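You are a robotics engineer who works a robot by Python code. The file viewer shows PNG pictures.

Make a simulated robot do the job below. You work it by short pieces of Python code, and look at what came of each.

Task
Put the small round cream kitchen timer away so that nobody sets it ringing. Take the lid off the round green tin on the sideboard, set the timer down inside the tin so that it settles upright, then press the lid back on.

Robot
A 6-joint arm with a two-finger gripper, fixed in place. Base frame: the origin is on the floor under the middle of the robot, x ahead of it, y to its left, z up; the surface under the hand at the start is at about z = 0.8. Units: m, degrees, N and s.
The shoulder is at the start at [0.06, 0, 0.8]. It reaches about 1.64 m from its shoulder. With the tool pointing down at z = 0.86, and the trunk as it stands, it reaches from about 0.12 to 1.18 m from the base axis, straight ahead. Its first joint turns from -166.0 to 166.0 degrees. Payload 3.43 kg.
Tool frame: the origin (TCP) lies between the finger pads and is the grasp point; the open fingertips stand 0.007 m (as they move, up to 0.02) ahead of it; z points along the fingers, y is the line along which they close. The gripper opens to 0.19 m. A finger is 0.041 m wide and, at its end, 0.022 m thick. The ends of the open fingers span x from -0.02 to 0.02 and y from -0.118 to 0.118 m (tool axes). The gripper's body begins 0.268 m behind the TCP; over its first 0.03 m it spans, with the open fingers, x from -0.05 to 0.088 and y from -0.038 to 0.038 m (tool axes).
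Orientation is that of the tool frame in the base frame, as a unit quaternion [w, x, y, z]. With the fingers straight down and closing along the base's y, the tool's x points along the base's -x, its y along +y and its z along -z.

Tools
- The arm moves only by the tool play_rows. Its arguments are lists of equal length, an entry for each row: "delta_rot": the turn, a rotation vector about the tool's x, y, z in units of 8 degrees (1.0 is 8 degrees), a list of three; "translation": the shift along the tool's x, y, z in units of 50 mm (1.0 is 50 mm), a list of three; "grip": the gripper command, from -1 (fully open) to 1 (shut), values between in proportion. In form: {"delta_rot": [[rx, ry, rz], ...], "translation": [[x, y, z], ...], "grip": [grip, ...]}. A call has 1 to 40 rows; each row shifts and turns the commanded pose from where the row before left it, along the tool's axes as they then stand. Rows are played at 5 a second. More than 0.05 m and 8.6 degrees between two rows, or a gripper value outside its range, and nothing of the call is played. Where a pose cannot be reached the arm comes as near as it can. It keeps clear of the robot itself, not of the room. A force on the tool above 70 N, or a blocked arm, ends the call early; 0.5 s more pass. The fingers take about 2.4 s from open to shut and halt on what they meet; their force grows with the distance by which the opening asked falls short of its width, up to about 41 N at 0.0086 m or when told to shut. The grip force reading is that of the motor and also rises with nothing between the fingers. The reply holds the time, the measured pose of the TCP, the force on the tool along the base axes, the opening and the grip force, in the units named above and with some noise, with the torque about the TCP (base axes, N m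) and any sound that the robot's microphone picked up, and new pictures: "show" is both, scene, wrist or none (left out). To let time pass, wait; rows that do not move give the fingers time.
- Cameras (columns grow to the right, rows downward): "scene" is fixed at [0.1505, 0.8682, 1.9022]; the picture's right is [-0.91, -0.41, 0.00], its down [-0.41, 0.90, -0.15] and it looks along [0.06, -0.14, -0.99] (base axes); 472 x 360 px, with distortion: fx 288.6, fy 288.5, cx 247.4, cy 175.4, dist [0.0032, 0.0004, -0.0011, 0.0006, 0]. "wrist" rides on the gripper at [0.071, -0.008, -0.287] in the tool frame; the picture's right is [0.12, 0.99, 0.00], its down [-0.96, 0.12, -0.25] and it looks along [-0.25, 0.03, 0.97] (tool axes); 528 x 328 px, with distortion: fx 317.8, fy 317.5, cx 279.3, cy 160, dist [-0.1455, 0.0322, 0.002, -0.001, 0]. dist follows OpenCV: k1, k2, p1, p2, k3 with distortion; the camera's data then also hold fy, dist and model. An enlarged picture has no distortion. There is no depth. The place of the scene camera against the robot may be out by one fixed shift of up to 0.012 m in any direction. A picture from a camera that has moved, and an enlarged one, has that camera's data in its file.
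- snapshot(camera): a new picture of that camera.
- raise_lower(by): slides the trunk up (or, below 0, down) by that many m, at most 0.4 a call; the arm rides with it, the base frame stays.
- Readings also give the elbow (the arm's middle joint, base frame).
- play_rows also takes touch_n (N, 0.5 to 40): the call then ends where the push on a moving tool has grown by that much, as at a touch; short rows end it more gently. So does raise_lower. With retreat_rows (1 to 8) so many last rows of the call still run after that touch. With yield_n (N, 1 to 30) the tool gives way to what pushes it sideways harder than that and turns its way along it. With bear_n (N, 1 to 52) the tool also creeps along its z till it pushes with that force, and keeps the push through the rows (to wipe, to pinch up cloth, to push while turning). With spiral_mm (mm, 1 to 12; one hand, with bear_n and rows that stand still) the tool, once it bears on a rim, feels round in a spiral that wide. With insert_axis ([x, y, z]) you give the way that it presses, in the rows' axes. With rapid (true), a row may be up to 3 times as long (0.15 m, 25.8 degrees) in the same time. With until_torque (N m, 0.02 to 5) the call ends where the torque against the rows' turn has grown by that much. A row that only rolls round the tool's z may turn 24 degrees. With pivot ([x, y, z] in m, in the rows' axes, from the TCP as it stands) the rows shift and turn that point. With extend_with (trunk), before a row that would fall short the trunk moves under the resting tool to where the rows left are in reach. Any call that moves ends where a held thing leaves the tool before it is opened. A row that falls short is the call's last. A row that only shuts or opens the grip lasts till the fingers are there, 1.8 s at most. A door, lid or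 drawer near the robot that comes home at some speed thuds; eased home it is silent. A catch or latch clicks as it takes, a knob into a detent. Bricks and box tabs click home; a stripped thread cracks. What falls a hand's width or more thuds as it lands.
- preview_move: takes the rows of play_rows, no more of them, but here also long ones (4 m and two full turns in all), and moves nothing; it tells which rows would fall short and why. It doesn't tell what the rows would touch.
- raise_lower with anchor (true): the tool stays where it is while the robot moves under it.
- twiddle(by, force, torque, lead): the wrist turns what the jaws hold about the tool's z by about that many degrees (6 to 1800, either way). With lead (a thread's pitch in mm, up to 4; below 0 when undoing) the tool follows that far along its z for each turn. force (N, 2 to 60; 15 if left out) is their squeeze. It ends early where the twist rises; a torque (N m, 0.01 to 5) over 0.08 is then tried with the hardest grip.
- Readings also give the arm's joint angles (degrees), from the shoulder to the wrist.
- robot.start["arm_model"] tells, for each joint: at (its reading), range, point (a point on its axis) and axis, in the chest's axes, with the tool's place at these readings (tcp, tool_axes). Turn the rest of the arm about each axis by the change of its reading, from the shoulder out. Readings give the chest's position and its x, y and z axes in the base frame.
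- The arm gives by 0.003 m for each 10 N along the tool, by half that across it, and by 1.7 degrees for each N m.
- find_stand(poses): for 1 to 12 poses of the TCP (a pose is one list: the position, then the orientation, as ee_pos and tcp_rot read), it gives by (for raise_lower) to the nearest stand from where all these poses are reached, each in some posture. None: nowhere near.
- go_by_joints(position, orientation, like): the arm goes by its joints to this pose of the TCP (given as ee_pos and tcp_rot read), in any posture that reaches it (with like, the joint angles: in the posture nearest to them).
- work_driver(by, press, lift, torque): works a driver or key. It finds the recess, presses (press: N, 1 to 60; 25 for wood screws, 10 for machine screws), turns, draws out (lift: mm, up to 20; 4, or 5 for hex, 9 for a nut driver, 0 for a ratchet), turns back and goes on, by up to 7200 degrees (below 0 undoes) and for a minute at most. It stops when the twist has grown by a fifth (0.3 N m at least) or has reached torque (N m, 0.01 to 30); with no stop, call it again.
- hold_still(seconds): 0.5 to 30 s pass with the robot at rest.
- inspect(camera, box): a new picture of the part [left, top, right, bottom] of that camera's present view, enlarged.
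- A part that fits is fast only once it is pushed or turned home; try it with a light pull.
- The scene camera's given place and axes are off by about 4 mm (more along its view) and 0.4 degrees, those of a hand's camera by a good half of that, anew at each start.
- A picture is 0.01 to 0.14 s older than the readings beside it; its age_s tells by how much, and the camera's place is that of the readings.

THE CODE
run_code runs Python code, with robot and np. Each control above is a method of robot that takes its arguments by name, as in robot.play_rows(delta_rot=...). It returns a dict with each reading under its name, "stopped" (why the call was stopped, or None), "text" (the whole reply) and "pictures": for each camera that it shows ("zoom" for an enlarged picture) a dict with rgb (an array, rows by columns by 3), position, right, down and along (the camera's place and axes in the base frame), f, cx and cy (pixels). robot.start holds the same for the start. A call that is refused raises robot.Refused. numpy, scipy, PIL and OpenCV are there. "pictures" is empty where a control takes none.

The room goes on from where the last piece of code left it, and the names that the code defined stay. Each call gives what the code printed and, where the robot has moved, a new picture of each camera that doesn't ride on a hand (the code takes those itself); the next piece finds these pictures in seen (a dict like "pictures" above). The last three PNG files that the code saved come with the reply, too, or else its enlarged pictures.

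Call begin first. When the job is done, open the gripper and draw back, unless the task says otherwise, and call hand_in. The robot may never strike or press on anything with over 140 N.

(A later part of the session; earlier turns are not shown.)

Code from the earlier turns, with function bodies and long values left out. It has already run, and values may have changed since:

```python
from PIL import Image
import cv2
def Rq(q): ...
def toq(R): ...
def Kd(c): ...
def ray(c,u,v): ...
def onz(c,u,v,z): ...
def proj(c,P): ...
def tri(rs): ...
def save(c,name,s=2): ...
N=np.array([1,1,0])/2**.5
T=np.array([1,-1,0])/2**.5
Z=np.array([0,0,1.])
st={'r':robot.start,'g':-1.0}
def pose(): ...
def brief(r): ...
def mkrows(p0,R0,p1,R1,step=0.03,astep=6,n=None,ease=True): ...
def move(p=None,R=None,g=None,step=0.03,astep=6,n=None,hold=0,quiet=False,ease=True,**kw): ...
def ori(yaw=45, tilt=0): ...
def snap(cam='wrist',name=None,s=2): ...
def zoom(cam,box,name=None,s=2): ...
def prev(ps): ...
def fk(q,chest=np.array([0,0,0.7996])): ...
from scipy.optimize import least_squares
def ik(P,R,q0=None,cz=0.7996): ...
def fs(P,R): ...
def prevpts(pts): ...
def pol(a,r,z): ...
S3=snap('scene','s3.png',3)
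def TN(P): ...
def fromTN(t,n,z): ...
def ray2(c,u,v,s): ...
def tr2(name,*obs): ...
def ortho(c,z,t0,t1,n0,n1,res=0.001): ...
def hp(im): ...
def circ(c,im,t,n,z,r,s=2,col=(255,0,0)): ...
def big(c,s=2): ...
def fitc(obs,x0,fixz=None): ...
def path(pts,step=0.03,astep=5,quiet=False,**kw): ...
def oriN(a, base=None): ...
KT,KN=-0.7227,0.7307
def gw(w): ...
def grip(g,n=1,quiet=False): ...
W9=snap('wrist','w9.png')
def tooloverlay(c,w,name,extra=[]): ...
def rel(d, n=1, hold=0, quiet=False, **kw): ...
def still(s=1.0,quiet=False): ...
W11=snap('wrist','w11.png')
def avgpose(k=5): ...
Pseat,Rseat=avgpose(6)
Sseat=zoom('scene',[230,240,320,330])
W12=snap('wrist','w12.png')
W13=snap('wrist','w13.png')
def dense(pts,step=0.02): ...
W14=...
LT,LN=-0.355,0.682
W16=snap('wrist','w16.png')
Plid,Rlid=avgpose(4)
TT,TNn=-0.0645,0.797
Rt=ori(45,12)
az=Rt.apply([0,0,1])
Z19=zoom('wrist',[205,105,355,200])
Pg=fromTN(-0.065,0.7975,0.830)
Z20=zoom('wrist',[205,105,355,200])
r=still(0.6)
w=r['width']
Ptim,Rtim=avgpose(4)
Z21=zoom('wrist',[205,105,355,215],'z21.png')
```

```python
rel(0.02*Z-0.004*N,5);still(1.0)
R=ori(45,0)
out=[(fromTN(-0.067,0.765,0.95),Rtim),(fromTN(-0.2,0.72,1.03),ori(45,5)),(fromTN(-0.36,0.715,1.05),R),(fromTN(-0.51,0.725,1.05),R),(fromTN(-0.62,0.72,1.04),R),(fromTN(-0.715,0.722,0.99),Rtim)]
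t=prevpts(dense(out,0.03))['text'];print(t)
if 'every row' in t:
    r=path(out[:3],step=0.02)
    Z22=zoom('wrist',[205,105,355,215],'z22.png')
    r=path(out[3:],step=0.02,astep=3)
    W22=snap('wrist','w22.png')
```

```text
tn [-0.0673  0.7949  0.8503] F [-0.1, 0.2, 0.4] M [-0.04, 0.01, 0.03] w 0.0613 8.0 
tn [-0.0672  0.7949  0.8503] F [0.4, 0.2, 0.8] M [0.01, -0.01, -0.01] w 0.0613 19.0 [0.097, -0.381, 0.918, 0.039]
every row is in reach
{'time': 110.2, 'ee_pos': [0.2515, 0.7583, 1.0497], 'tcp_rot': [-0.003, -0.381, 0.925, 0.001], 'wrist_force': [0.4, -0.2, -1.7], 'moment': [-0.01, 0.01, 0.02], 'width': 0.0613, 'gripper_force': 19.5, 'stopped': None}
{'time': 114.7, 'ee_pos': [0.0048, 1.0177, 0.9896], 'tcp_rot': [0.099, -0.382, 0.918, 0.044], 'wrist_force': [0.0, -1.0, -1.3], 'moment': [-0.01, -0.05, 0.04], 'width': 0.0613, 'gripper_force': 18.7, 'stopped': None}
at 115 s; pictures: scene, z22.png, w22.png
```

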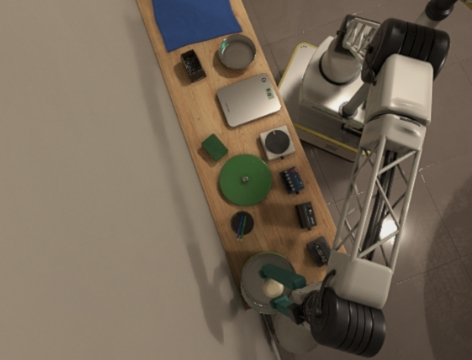

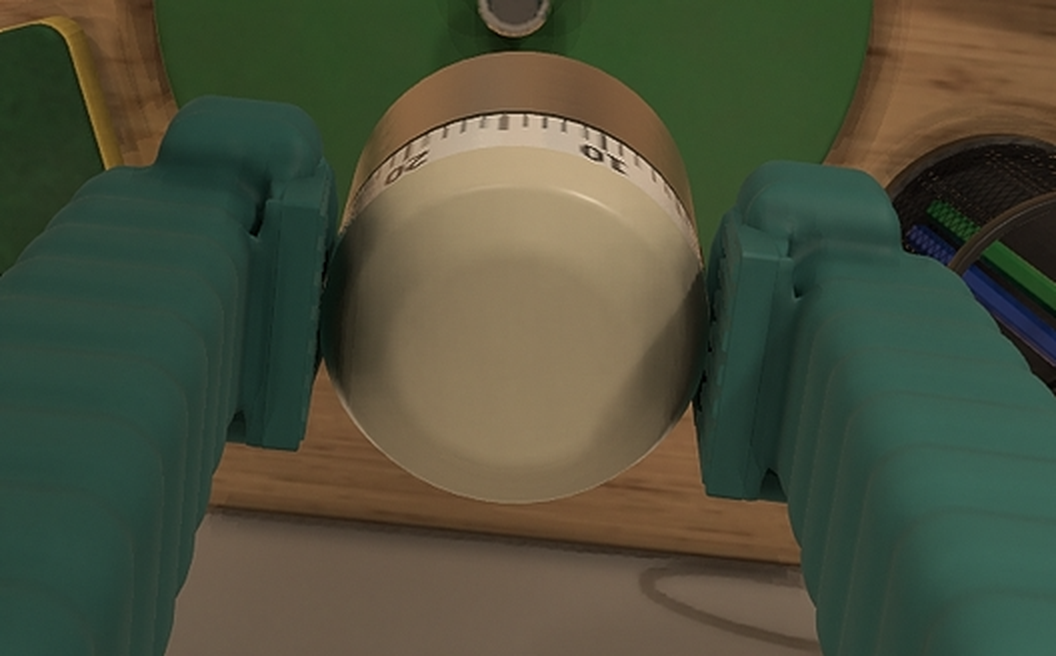

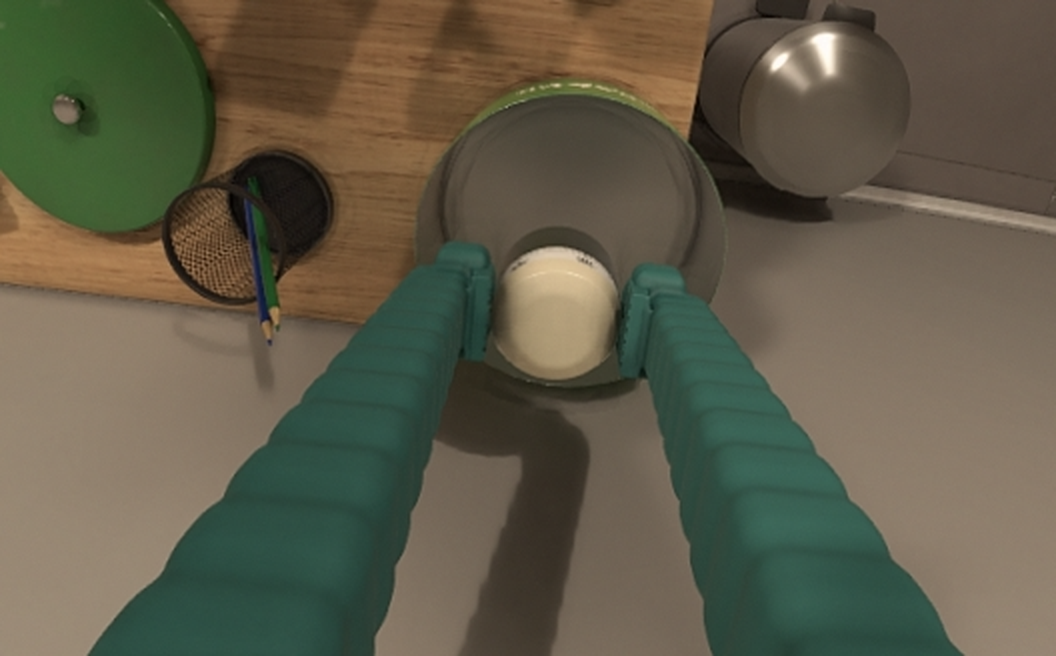

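```python
grip(gw(0.045),3)
Z23=zoom('wrist',[205,105,355,215],'z23.png')
p,Rn=pose()
def timerfit(c,split,base,p,Rn):
    # centre of split ring with known radius, timer assumed upright under orientation Rtim
    def f(x):
        out=[]
        for pts,dz,rr in [(split,0,0.0312)]:
            for u,v in pts:
                o,w=ray2(c,u,v,2);P=o+w*(x[2]+dz-o[2])/w[2]
                out.append(np.hypot(P@T-x[0],P@N-x[1])-rr)
        return out
    s=least_squares(f,TN(p));return s.x-TN(p)
im=big(Z23)
a=TN(p)
circ(Z23,im,a[0],a[1]+0.003,a[2]-0.015,0.0312);circ(Z23,im,a[0],a[1]+0.003,a[2]-0.052,0.0305,col=(0,255,255));Image.fromarray(im).save('a.png')
im=big(Z21);a=TN(Ptim)
circ(Z21,im,a[0],a[1]+0.001,0.837,0.0312);circ(Z21,im,a[0],a[1]+0.001,0.80,0.0305,col=(0,255,255));Image.fromarray(im).save('b.png')
```

```text
{'time': 115.7, 'ee_pos': [0.0061, 1.0185, 0.9893], 'tcp_rot': [0.098, -0.382, 0.918, 0.044], 'wrist_force': [0.0, 0.7, -1.4], 'moment': [0.01, -0.03, 0.03], 'width': 0.0613, 'gripper_force': 39.5, 'stopped': None}
at 116 s; pictures: scene, z23.png, a.png, b.png
```

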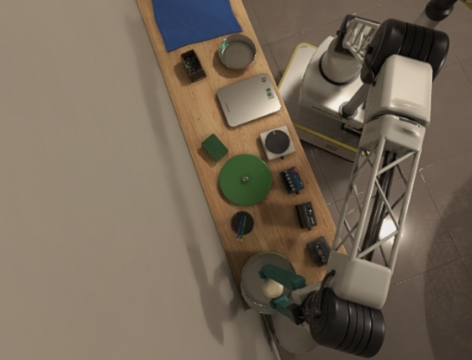

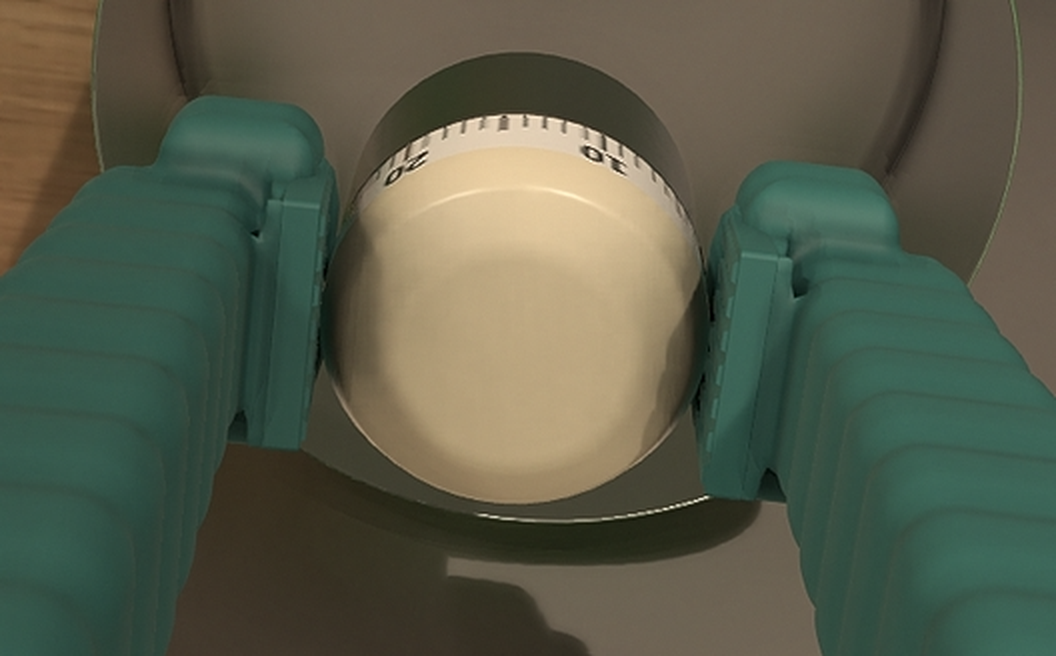

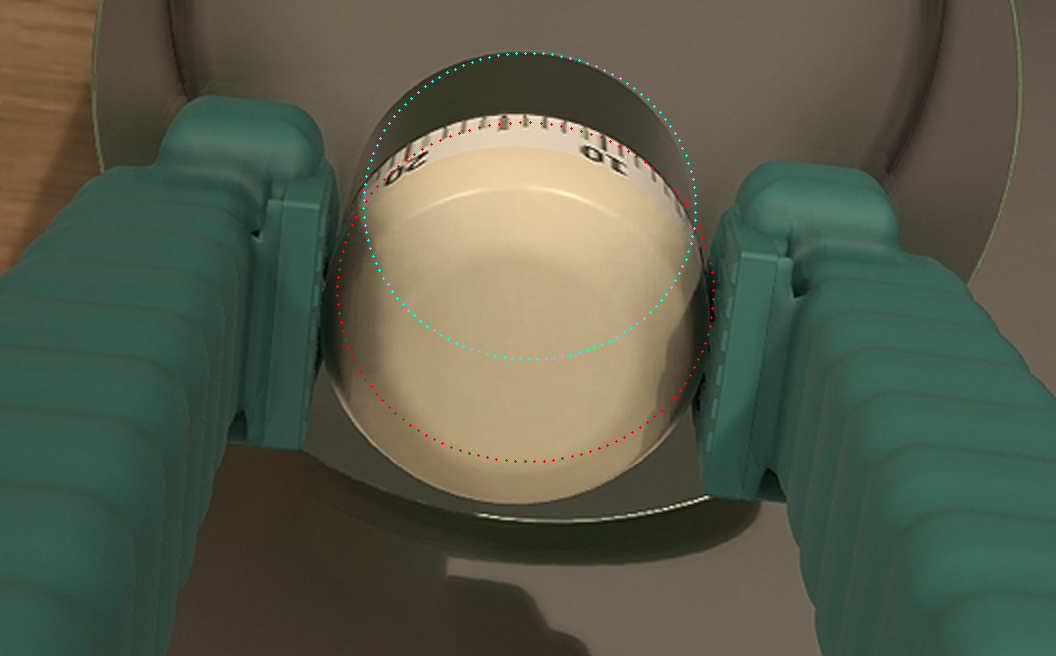

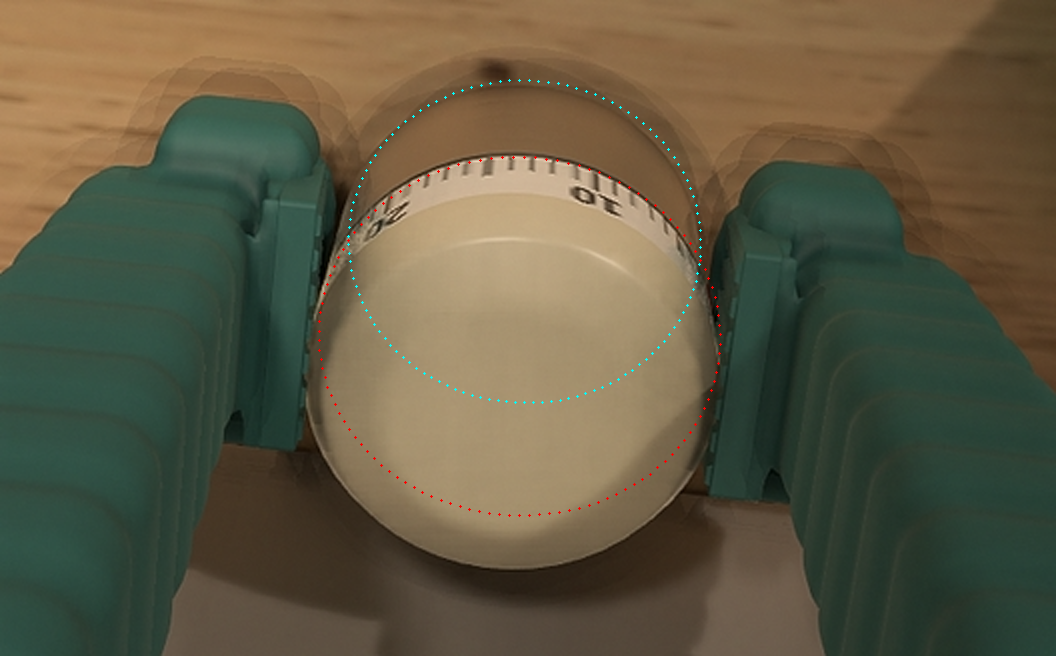

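```python
r=move(fromTN(-0.719,0.727,0.95),Rtim,step=0.01)
r=move(fromTN(-0.719,0.727,0.875),Rtim,step=0.005,ease=False,touch_n=4)
W24=snap('wrist','w24.png')
if not r['stopped']:
    r=rel(-0.036*Z,36,touch_n=2.5)
    still(1.0)
W25=snap('wrist','w25.png')
```

```text
{'time': 117.5, 'ee_pos': [0.0057, 1.0201, 0.952], 'tcp_rot': [0.099, -0.382, 0.918, 0.038], 'wrist_force': [0.2, -0.2, -2.1], 'moment': [-0.02, 0.02, -0.03], 'width': 0.0613, 'gripper_force': 39.6, 'stopped': None}
{'time': 121.2, 'ee_pos': [0.0045, 1.0232, 0.8734], 'tcp_rot': [0.099, -0.383, 0.918, 0.042], 'wrist_force': [0.2, -0.1, -1.0], 'moment': [0.0, -0.04, 0.01], 'width': 0.0613, 'gripper_force': 39.3, 'stopped': None}
tn [-0.7204  0.7269  0.8542] F [0.8, 0.6, -1.1] M [0.02, -0.02, 0.0] w 0.0613 39.5 stopped in row 22: the force on the tool changed by as much as was asked; the commanded pose now lies on the row's line, as far along as the tool got
tn [-0.7203  0.7268  0.8542] F [0.0, 0.8, -1.2] M [-0.01, 0.04, -0.01] w 0.0613 39.5 [0.098, -0.383, 0.918, 0.042]
at 127 s; pictures: scene, w24.png, w25.png
```

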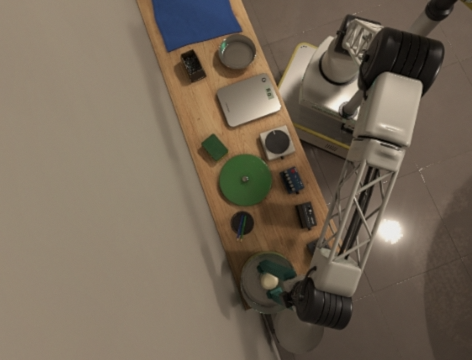

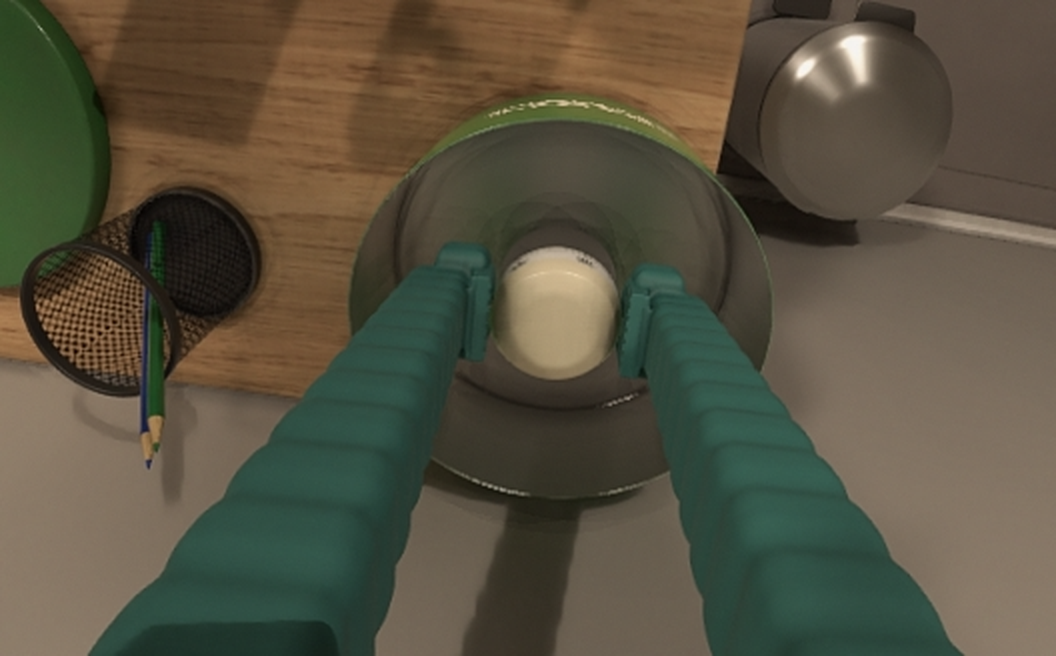

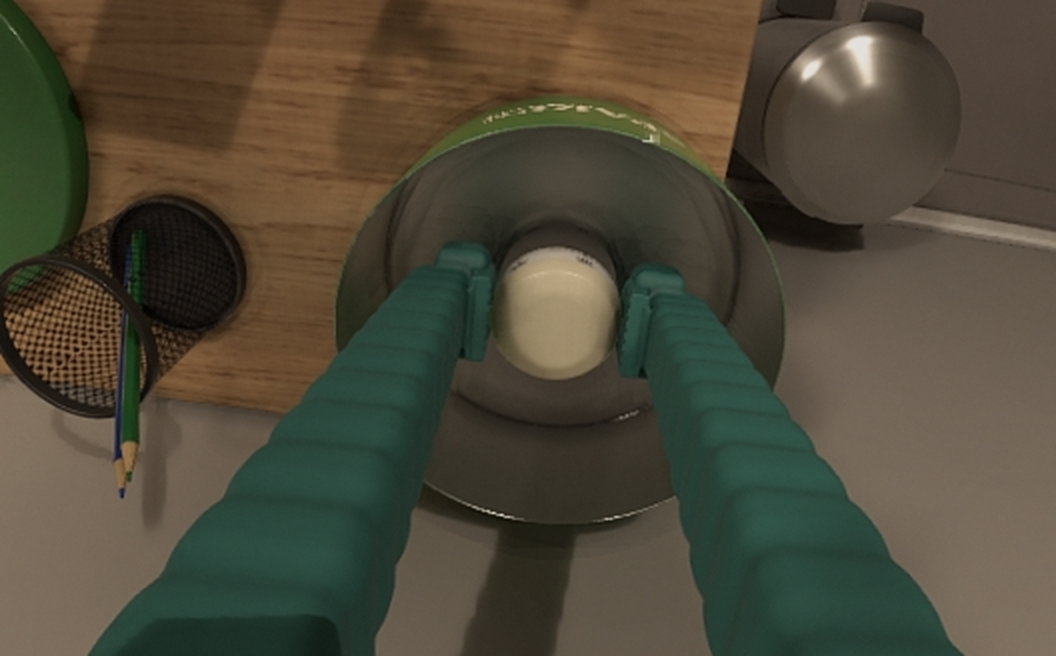

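```python
for i in range(6):
    rel(-0.0006*Z,1,quiet=True);r=still(1.0)
    if r['wrist_force'][2]>-0.1: break
avgpose(3)
grip(gw(0.082),3)
Z26=zoom('wrist',[205,105,355,215],'z26.png')
r=rel(0.06*Z-0.008*N,12,touch_n=4)
r=move(fromTN(-0.722,0.72,0.975),Rtim,step=0.015)
grip(-1,3)
W27=snap('wrist','w27.png')
```

```text
tn [-0.7203  0.7268  0.8542] F [-0.4, 0.8, -0.3] M [0.01, 0.0, -0.01] w 0.0613 40.0 [0.098, -0.383, 0.918, 0.042]
tn [-0.7198  0.7268  0.8542] F [-0.1, 1.7, 2.4] M [-0.04, 0.02, 0.0] w 0.0613 39.8 [0.098, -0.383, 0.918, 0.042]
avg tn [-0.7193  0.7275  0.8544] q [ 0.098 -0.383  0.918  0.042] F [-0.1   0.97  1.1 ] M [-0.047  0.023  0.   ]
{'time': 132.6, 'ee_pos': [0.0062, 1.0241, 0.8529], 'tcp_rot': [0.097, -0.382, 0.918, 0.045], 'wrist_force': [0.1, -0.9, 0.9], 'moment': [0.02, -0.02, 0.03], 'width': 0.0822, 'gripper_force': 0.0, 'stopped': None}
tn [-0.7193  0.7203  0.9124] F [0.7, 0.4, -1.1] M [0.01, -0.02, -0.03] w 0.0822 0.0 
{'time': 137.2, 'ee_pos': [-0.0001, 1.0208, 0.9742], 'tcp_rot': [0.097, -0.382, 0.918, 0.041], 'wrist_force': [-0.3, -0.3, -0.4], 'moment': [-0.01, 0.0, -0.03], 'width': 0.0822, 'gripper_force': 0.1, 'stopped': None}
{'time': 139.6, 'ee_pos': [-0.0008, 1.0196, 0.9748], 'tcp_rot': [0.095, -0.384, 0.918, 0.04], 'wrist_force': [-0.3, -0.2, 0.2], 'moment': [0.03, 0.0, 0.01], 'width': 0.1895, 'gripper_force': 0.0, 'stopped': None}
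at 140 s; pictures: scene, z26.png, w27.png
```

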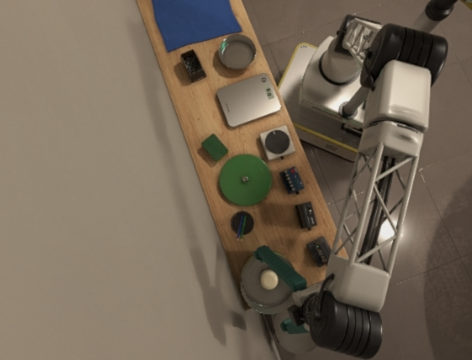

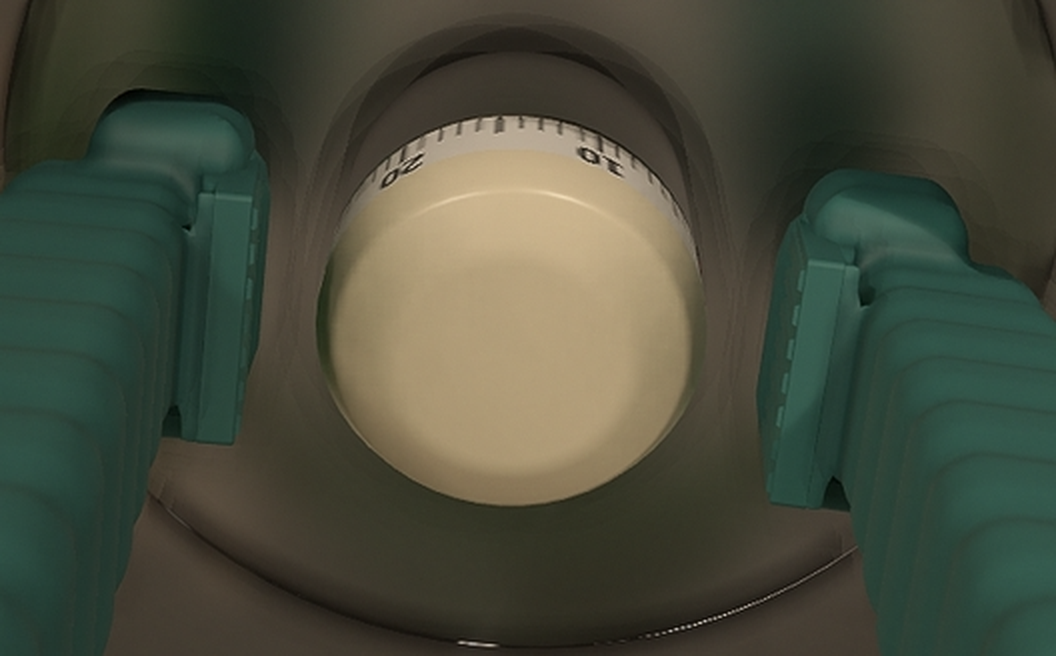

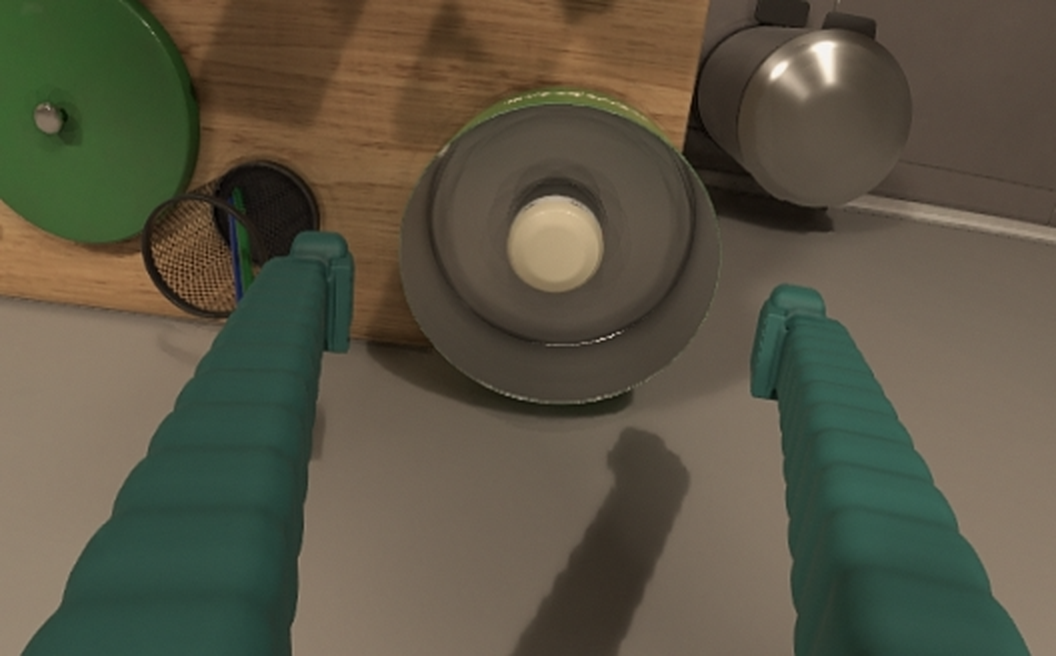

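```python
tg=[(fromTN(-0.80,0.70,0.965),ori(45,22))]
print(prevpts(dense(tg))['text'])
r=path(tg,step=0.02,astep=4)
W28=snap('wrist')
u,v=proj(W28,fromTN(-0.72,0.73,0.84))[0]
Z28=zoom('wrist',[u-44,v-32,u+44,v+32],'z28.png')
Z28b=zoom('wrist',[u-130,v-90,u+130,v+110],'z28b.png')
r=path([(fromTN(-0.75,0.72,0.975),ori(45,10)),(fromTN(KT,KN,0.965),ori(45,0))],step=0.02,astep=4)
still(0.6)
P29,_=avgpose(4)
W29=snap('wrist')
Z29=zoom('wrist',[185,50,375,235],'z29.png')
```

```text
every row is in reach
{'time': 141.5, 'ee_pos': [-0.0702, 1.0606, 0.9656], 'tcp_rot': [0.178, -0.374, 0.907, 0.072], 'wrist_force': [-0.3, 0.0, 0.6], 'moment': [0.01, -0.01, 0.0], 'width': 0.1895, 'gripper_force': 0.0, 'stopped': None}
{'time': 143.5, 'ee_pos': [0.0038, 1.0274, 0.9649], 'tcp_rot': [-0.003, -0.384, 0.923, 0.003], 'wrist_force': [0.1, -0.9, 0.9], 'moment': [0.01, -0.03, 0.06], 'width': 0.1895, 'gripper_force': 0.0, 'stopped': None}
tn [-0.7239  0.7293  0.9646] F [-0.4, -0.3, -0.3] M [0.01, 0.01, -0.03] w 0.1895 0.1 [-0.003, -0.384, 0.923, 0.002]
avg tn [-0.7239  0.7293  0.9646] q [-0.003 -0.384  0.923  0.002] F [-0.3   0.02 -0.25] M [-0.025  0.008 -0.005]
at 146 s; pictures: scene, z28.png, z28b.png, z29.png
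```

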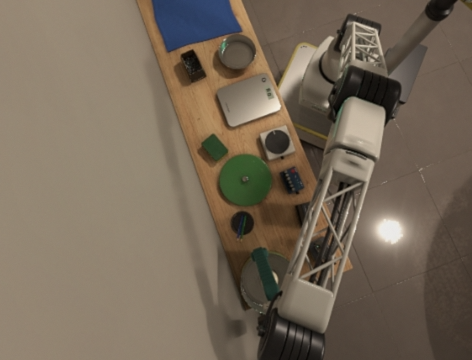

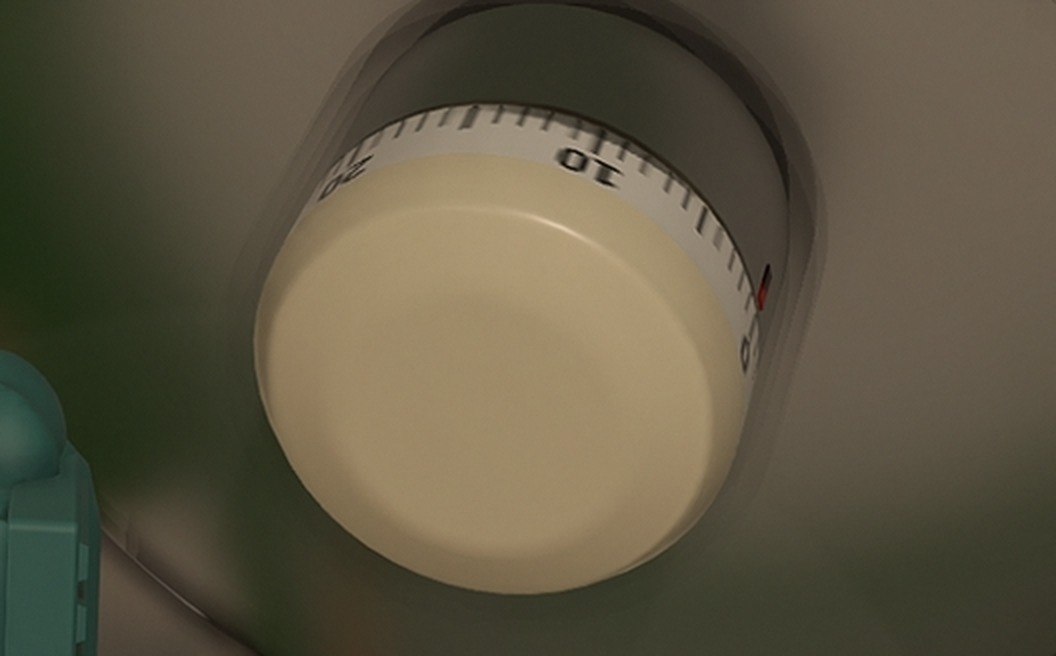

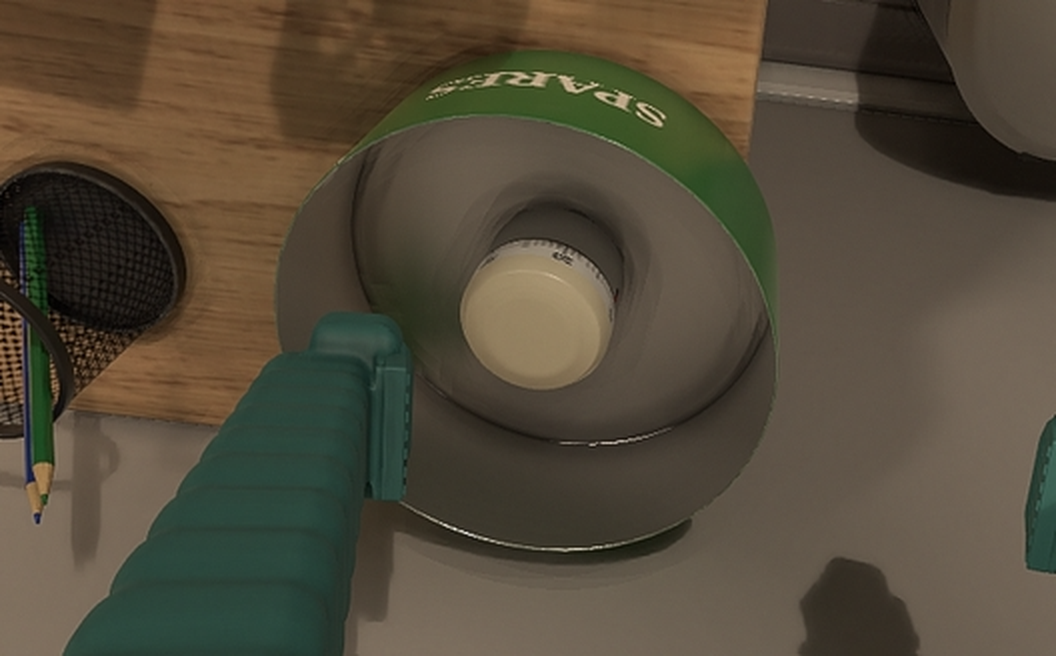

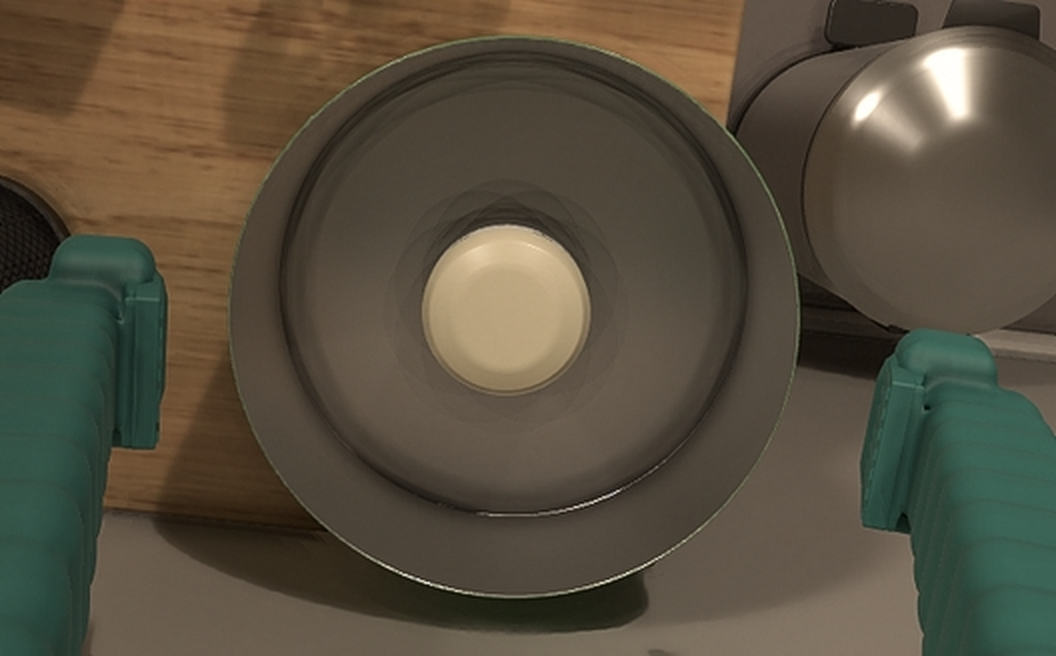

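```python
x=fitc([(Z29,[(230,315),(514,37),(799,315),(520,597),(313,118),(716,118),(316,519),(718,512)]),(Z28b,[(276,290),(340,162),(490,115),(640,156),(777,360),(720,492),(570,549),(440,524)])],[-.72,.73,.887,.097])
x=fitc([(Z29,[(230,315),(514,37),(799,315),(520,597),(313,118),(716,118),(316,519),(718,512)])],[-.72,.73,.887,.097],fixz=0.887)
x=fitc([(W11,[(362,290),(556,102),(750,290),(556,479),(420,155),(694,157)])],[-.72,.73,.887,.097],fixz=0.887)
x=fitc([(W9,[(381,275),(556,108),(733,280),(556,453)])],[-.72,.73,.887,.097],fixz=0.887)
print(TN(Pseat),TN(Plid))
R=ori(45,0)
st['g']=gw(0.045)
back=[(fromTN(-0.69,0.705,1.02),R),(fromTN(-0.62,0.70,1.05),R),(fromTN(-0.51,0.717,1.05),R),(fromTN(-0.44,0.715,1.05),R),(Plid+0.19*Z,R),(Plid+0.05*Z,Rseat)]
t=prevpts(dense(back))['text'];print(t)
if 'every row' in t:
    grip(gw(0.045),2)
    r=path(back,step=0.025)
    Z30=zoom('wrist',[225,115,335,200],'z30.png')
```

```text
[-0.7205  0.7304  0.8833  0.0973] 0.0005
[-0.7203  0.7296  0.887   0.0964] 0.0003
[-0.7192  0.7303  0.8873  0.0983] 0.0004
[-0.7223  0.7321  0.8766  0.0986] 0.0
[-0.7222  0.7316  0.9112] [-0.3546  0.6804  0.8394]
would fall short: row 15, 16, 17, 18, 19, 20, 21, 22, 23, 24, 25, 26, 27, 28, 29, 30, 31 (row 15: the arm would meet the robot's body; short by 0.008 m and 0.0 degrees; another posture of the arm reaches the last pose; with extend_with the robot looks for a place from which the rows are in reach)
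at 146 s; pictures: scene
```

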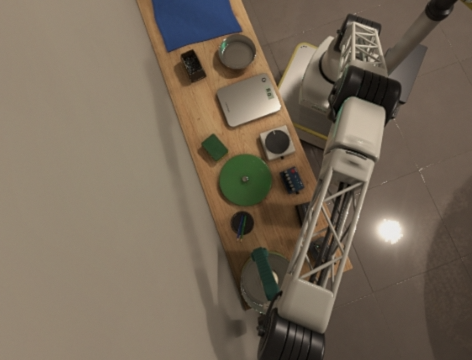

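```python
back=[(fromTN(-0.69,0.715,1.02),R),(fromTN(-0.62,0.72,1.05),R),(fromTN(-0.51,0.728,1.05),R),(fromTN(-0.42,0.724,1.05),R),(Plid+0.19*Z,R),(Plid+0.05*Z,Rseat)]
t=prevpts(dense(back,0.025))['text'];print(t)
if 'every row' in t:
    grip(gw(0.045),2)
    r=path(back,step=0.025)
    Z30=zoom('wrist',[225,115,335,200],'z30.png')
    Snow=zoom('scene',[230,240,320,330],'snow.png')
    a=big(Sseat);b=big(Snow)
    Image.fromarray(np.vstack([a[40:260],b[40:260]])).save('cmp.png')
```

```text
every row is in reach
{'time': 148.7, 'ee_pos': [0.0042, 1.0279, 0.9644], 'tcp_rot': [-0.003, -0.384, 0.923, 0.001], 'wrist_force': [0.2, -0.2, 0.0], 'moment': [-0.02, 0.01, -0.01], 'width': 0.0453, 'gripper_force': 0.0, 'stopped': None}
{'time': 154.1, 'ee_pos': [0.2301, 0.731, 0.8905], 'tcp_rot': [0.004, -0.381, 0.925, 0.0], 'wrist_force': [-0.5, 0.5, 1.0], 'moment': [0.02, 0.05, 0.01], 'width': 0.0453, 'gripper_force': 0.1, 'stopped': None}
at 154 s; pictures: scene, z30.png, snow.png, cmp.png
```

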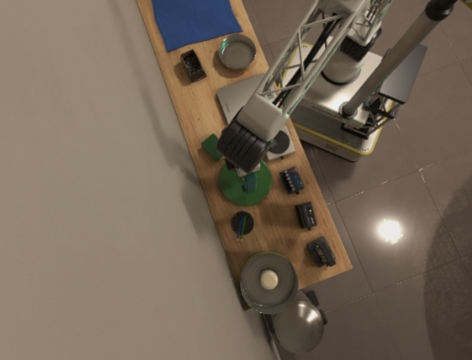

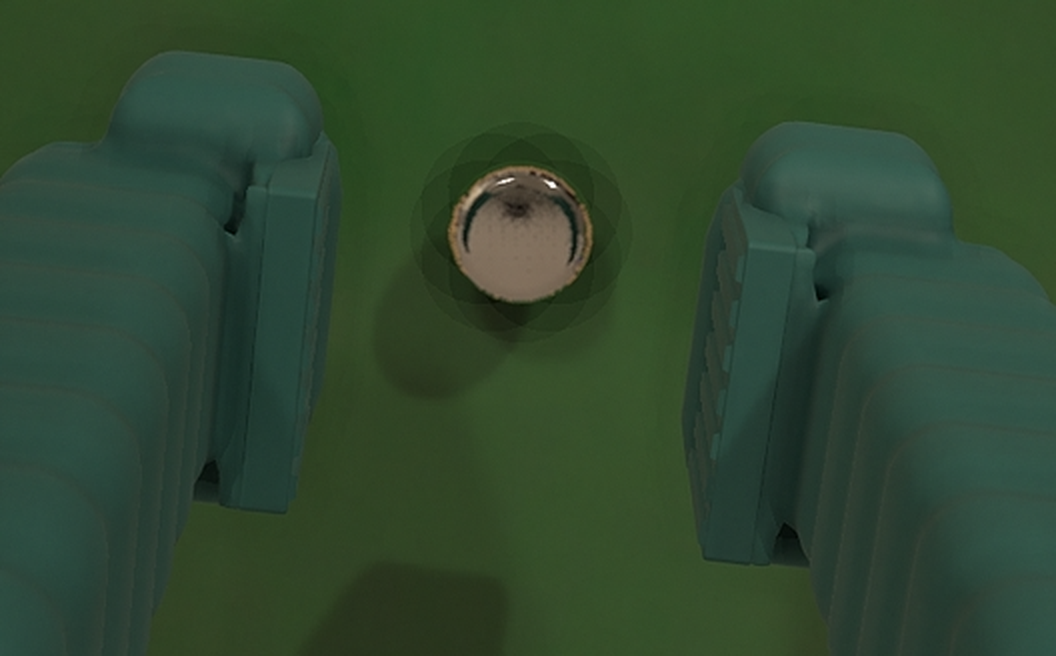

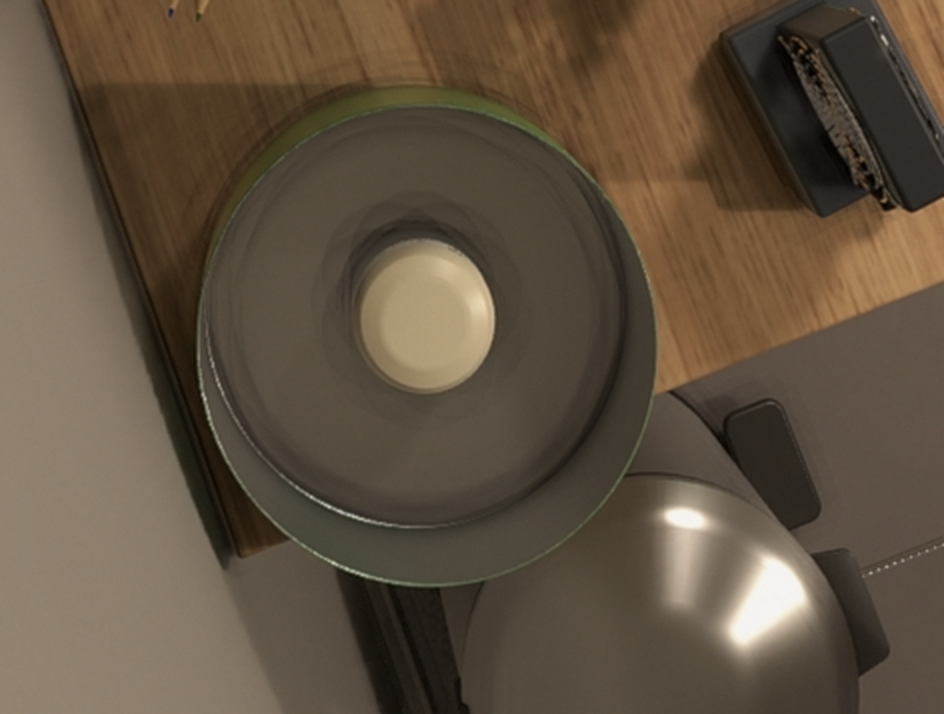

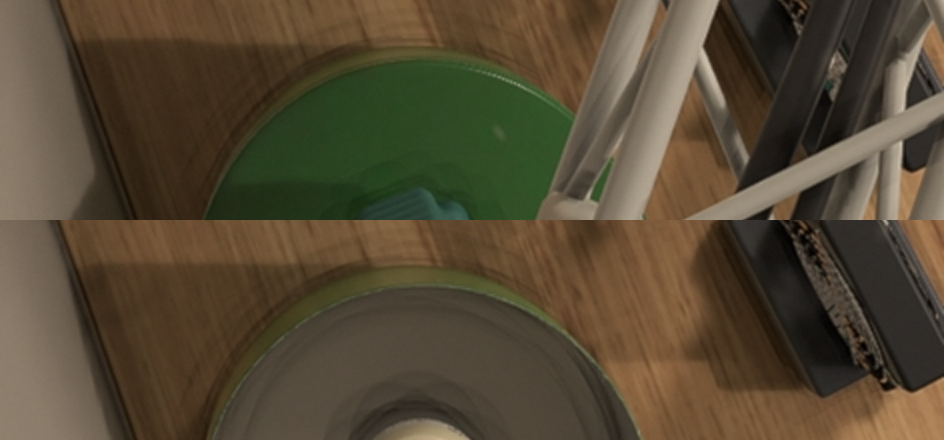

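```python
r=move(Plid+0.012*Z,Rseat,step=0.008)
r=move(Plid+0.0003*Z,Rseat,step=0.002,ease=False,touch_n=3)
avgpose(4)
Z31=zoom('wrist',[225,115,335,200],'z31.png')
```

```text
{'time': 155.7, 'ee_pos': [0.2315, 0.7326, 0.851], 'tcp_rot': [0.004, -0.384, 0.923, 0.0], 'wrist_force': [-0.4, 0.7, -0.8], 'moment': [0.0, -0.02, 0.01], 'width': 0.0453, 'gripper_force': 0.1, 'stopped': None}
{'time': 157.2, 'ee_pos': [0.2286, 0.7317, 0.839], 'tcp_rot': [-0.001, -0.384, 0.923, 0.0], 'wrist_force': [0.4, -0.3, 0.1], 'moment': [-0.04, -0.04, 0.0], 'width': 0.0453, 'gripper_force': 0.1, 'stopped': None}
avg tn [-0.3557  0.679   0.8391] q [ 0.    -0.384  0.923  0.   ] F [-0.28  0.18  0.05] M [-0.008  0.    -0.012]
at 159 s; pictures: scene, z31.png
```

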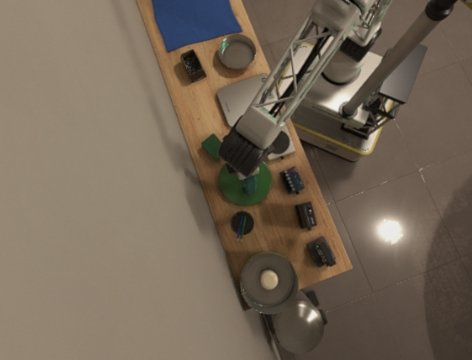

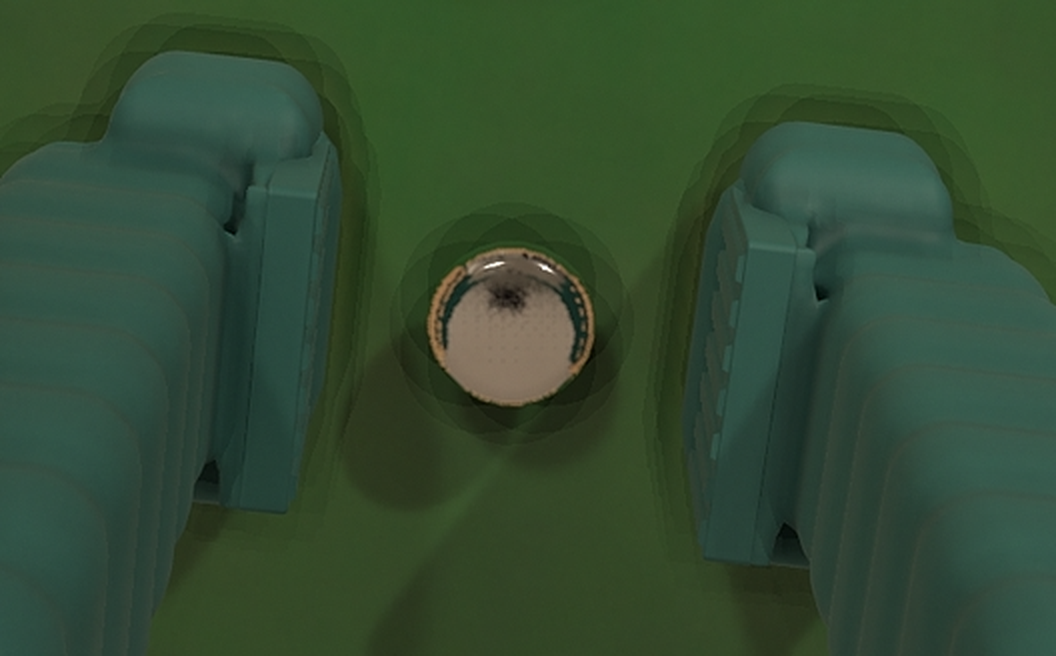

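```python
rel(0.0013*N+0.0003*Z,1,hold=2)
grip(gw(0.028),2);grip(gw(0.018),2);grip(1.0,3)
Pg2,Rg2=avgpose(4)
rel(0.02*Z,8);still(1.0)
W32=snap('wrist','w32.png')
Z32=zoom('wrist',[225,115,335,200],'z32.png')
def lidedge(c):
    a=c['rgb'].astype(float);g=(a[...,1]-a[...,0])/(a.sum(2)+10)
    out=[]
    for ang in np.radians(np.concatenate([np.arange(168,372,4),np.arange(70,112,4)])):
        rr=np.arange(84,108,0.25);x=278+rr*np.cos(ang);y=145+rr*np.sin(ang)
        v=cv2.remap(g.astype('f4'),x[None].astype('f4'),y[None].astype('f4'),cv2.INTER_LINEAR)[0]
        th=(np.median(v[:12])+np.median(v[-12:]))/2
        k=np.where(v<th)[0]
        if len(k): out.append((x[k[0]],y[k[0]]))
    pts=np.array(out,'f4');return cv2.fitEllipse(pts)
for c in (W11,W12,W13,W14,W16,W32): print(lidedge(c))
```

```text
tn [-0.3545  0.6815  0.8391] F [-0.3, 0.0, -0.4] M [-0.03, 0.0, 0.0] w 0.0453 0.0 
{'time': 161.1, 'ee_pos': [0.2324, 0.733, 0.8406], 'tcp_rot': [-0.001, -0.384, 0.923, 0.0], 'wrist_force': [-0.1, -0.5, 0.6], 'moment': [0.04, -0.01, -0.03], 'width': 0.028, 'gripper_force': 0.0, 'stopped': None}
{'time': 162.1, 'ee_pos': [0.2321, 0.7329, 0.8398], 'tcp_rot': [-0.001, -0.384, 0.923, -0.001], 'wrist_force': [0.0, -0.7, 0.3], 'moment': [-0.02, -0.01, 0.04], 'width': 0.021, 'gripper_force': 7.7, 'stopped': None}
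{'time': 163.3, 'ee_pos': [0.2322, 0.7332, 0.8397], 'tcp_rot': [-0.001, -0.384, 0.923, -0.001], 'wrist_force': [-0.1, -0.2, 0.7], 'moment': [0.01, 0.01, 0.01], 'width': 0.021, 'gripper_force': 37.9, 'stopped': None}
avg tn [-0.3543  0.6826  0.8397] q [-0.001 -0.384  0.923 -0.001] F [ 0.07 -0.15  0.78] M [0.01  0.002 0.01 ]
tn [-0.3558  0.6824  0.8603] F [-0.1, 0.1, -1.6] M [0.02, 0.02, -0.03] w 0.021 37.8 
tn [-0.3558  0.6824  0.8601] F [0.6, -0.2, -0.8] M [0.01, -0.01, 0.01] w 0.021 38.4 [-0.001, -0.384, 0.923, -0.001]
((277.8597717285156, 145.42759704589844), (190.14503479003906, 194.8346405029297), 96.14482879638672)
((277.9346008300781, 145.44131469726562), (190.02198791503906, 194.8946075439453), 97.8525619506836)
((277.90179443359375, 145.34658813476562), (189.98548889160156, 194.71022033691406), 97.5654525756836)
((277.65863037109375, 145.20391845703125), (189.79010009765625, 194.78878784179688), 93.03418731689453)
((277.5004577636719, 145.1970672607422), (189.8450469970703, 194.15696716308594), 90.01275634765625)
((277.5631408691406, 144.4846649169922), (190.51382446289062, 194.49417114257812), 88.95352935791016)
at 168 s; pictures: scene, w32.png, z32.png
```

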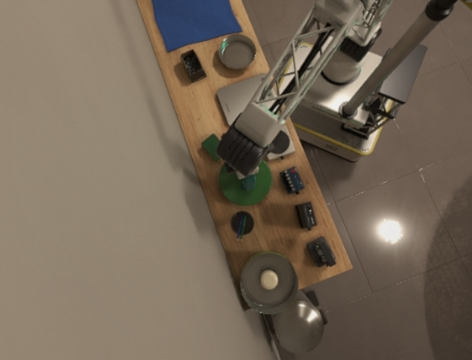

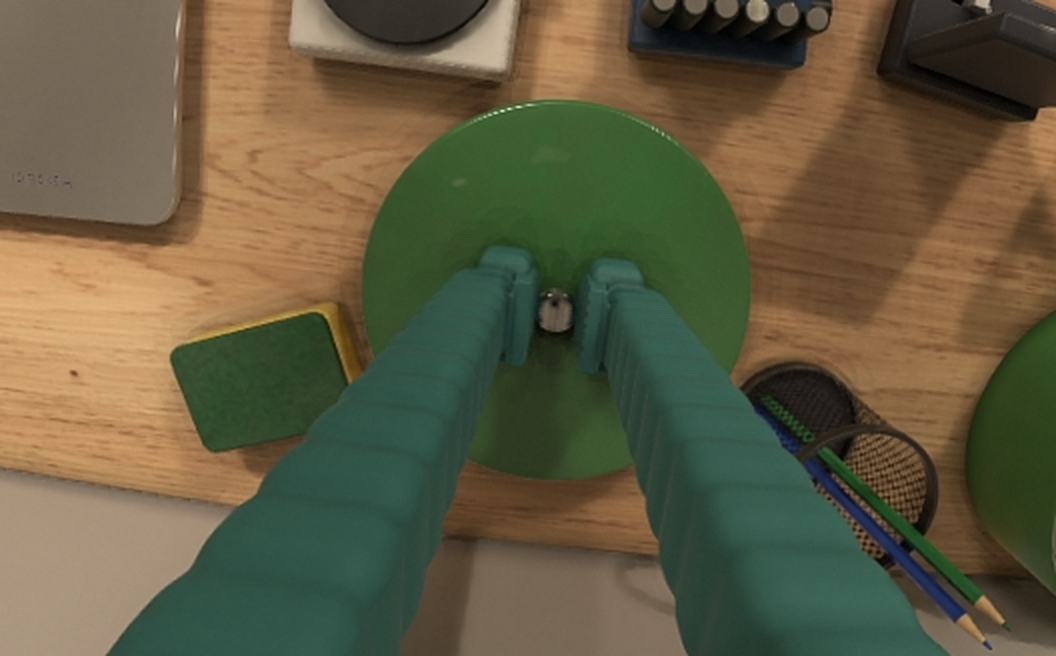

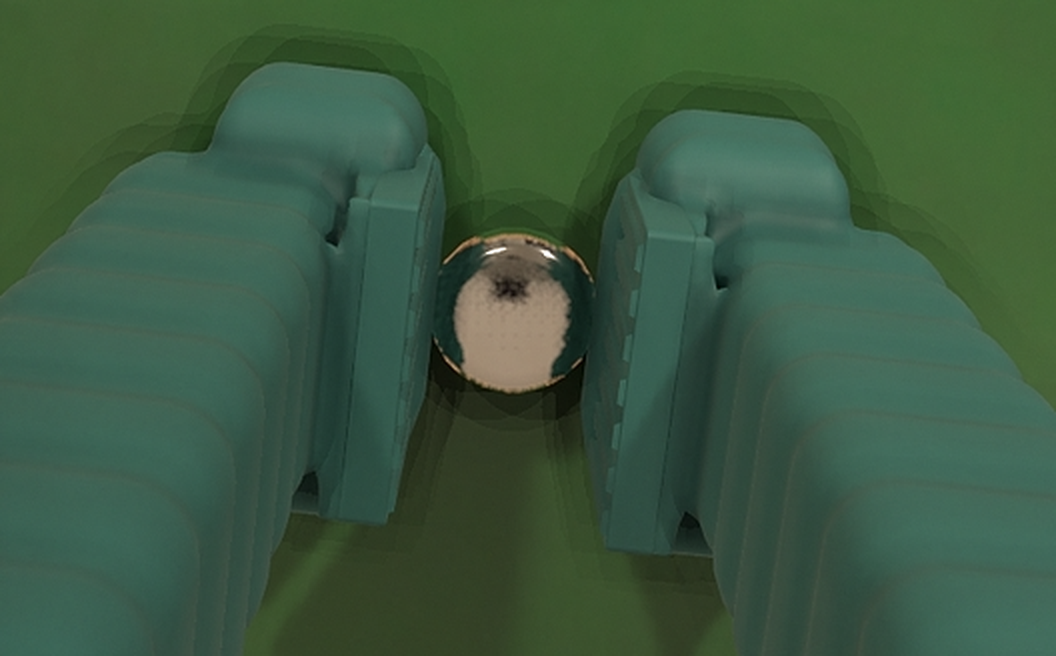

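```python
Ptar=Pseat+0.0007*N
Rl=Rg2
up=[(fromTN(LT,LN,1.03),Rl),(fromTN(-0.42,0.722,1.05),Rl),(fromTN(-0.51,0.726,1.05),Rl),(fromTN(-0.62,0.72,1.05),Rl),(fromTN(-0.69,0.72,1.02),Rl),(fromTN(-0.72,0.728,0.975),Rl)]
t=prevpts(dense(up,0.025))['text'];print(t)
if 'every row' in t:
    r=path(up[:1],step=0.015)
    r=path(up[1:],step=0.018)
    r=move(Ptar+0.03*Z,Rl,step=0.008)
    P33,R33=avgpose(4)
    print('err',TN(P33-Ptar),np.degrees((R33*Rl.inv()).as_rotvec()).round(2))
    W33=snap('wrist','w33.png');print(lidedge(W33))
    S33=zoom('scene',[230,240,320,330],'s33.png')
```

```text
every row is in reach
{'time': 171.5, 'ee_pos': [0.2306, 0.7311, 1.0298], 'tcp_rot': [-0.001, -0.384, 0.923, -0.001], 'wrist_force': [0.1, 0.9, -1.4], 'moment': [-0.03, -0.01, 0.01], 'width': 0.021, 'gripper_force': 38.0, 'stopped': None}
{'time': 176.8, 'ee_pos': [0.007, 1.0252, 0.9758], 'tcp_rot': [-0.001, -0.384, 0.923, 0.0], 'wrist_force': [-0.1, 0.4, -1.9], 'moment': [-0.02, -0.01, -0.02], 'width': 0.021, 'gripper_force': 37.5, 'stopped': None}
{'time': 178.5, 'ee_pos': [0.0062, 1.0277, 0.9402], 'tcp_rot': [0.0, -0.384, 0.923, 0.001], 'wrist_force': [0.1, 0.0, -1.2], 'moment': [0.01, 0.01, 0.04], 'width': 0.021, 'gripper_force': 38.3, 'stopped': None}
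avg tn [-0.7224  0.7311  0.9405] q [ 0.    -0.384  0.923  0.001] F [-0.02  0.03 -1.78] M [ 0.015 -0.01  -0.015]
err [-0.0001 -0.0011  0.0293] [ 0.26 -0.02 -0.  ]
((277.9306945800781, 144.605224609375), (190.57467651367188, 194.94290161132812), 97.22036743164062)
at 181 s; pictures: scene, w33.png, s33.png
```

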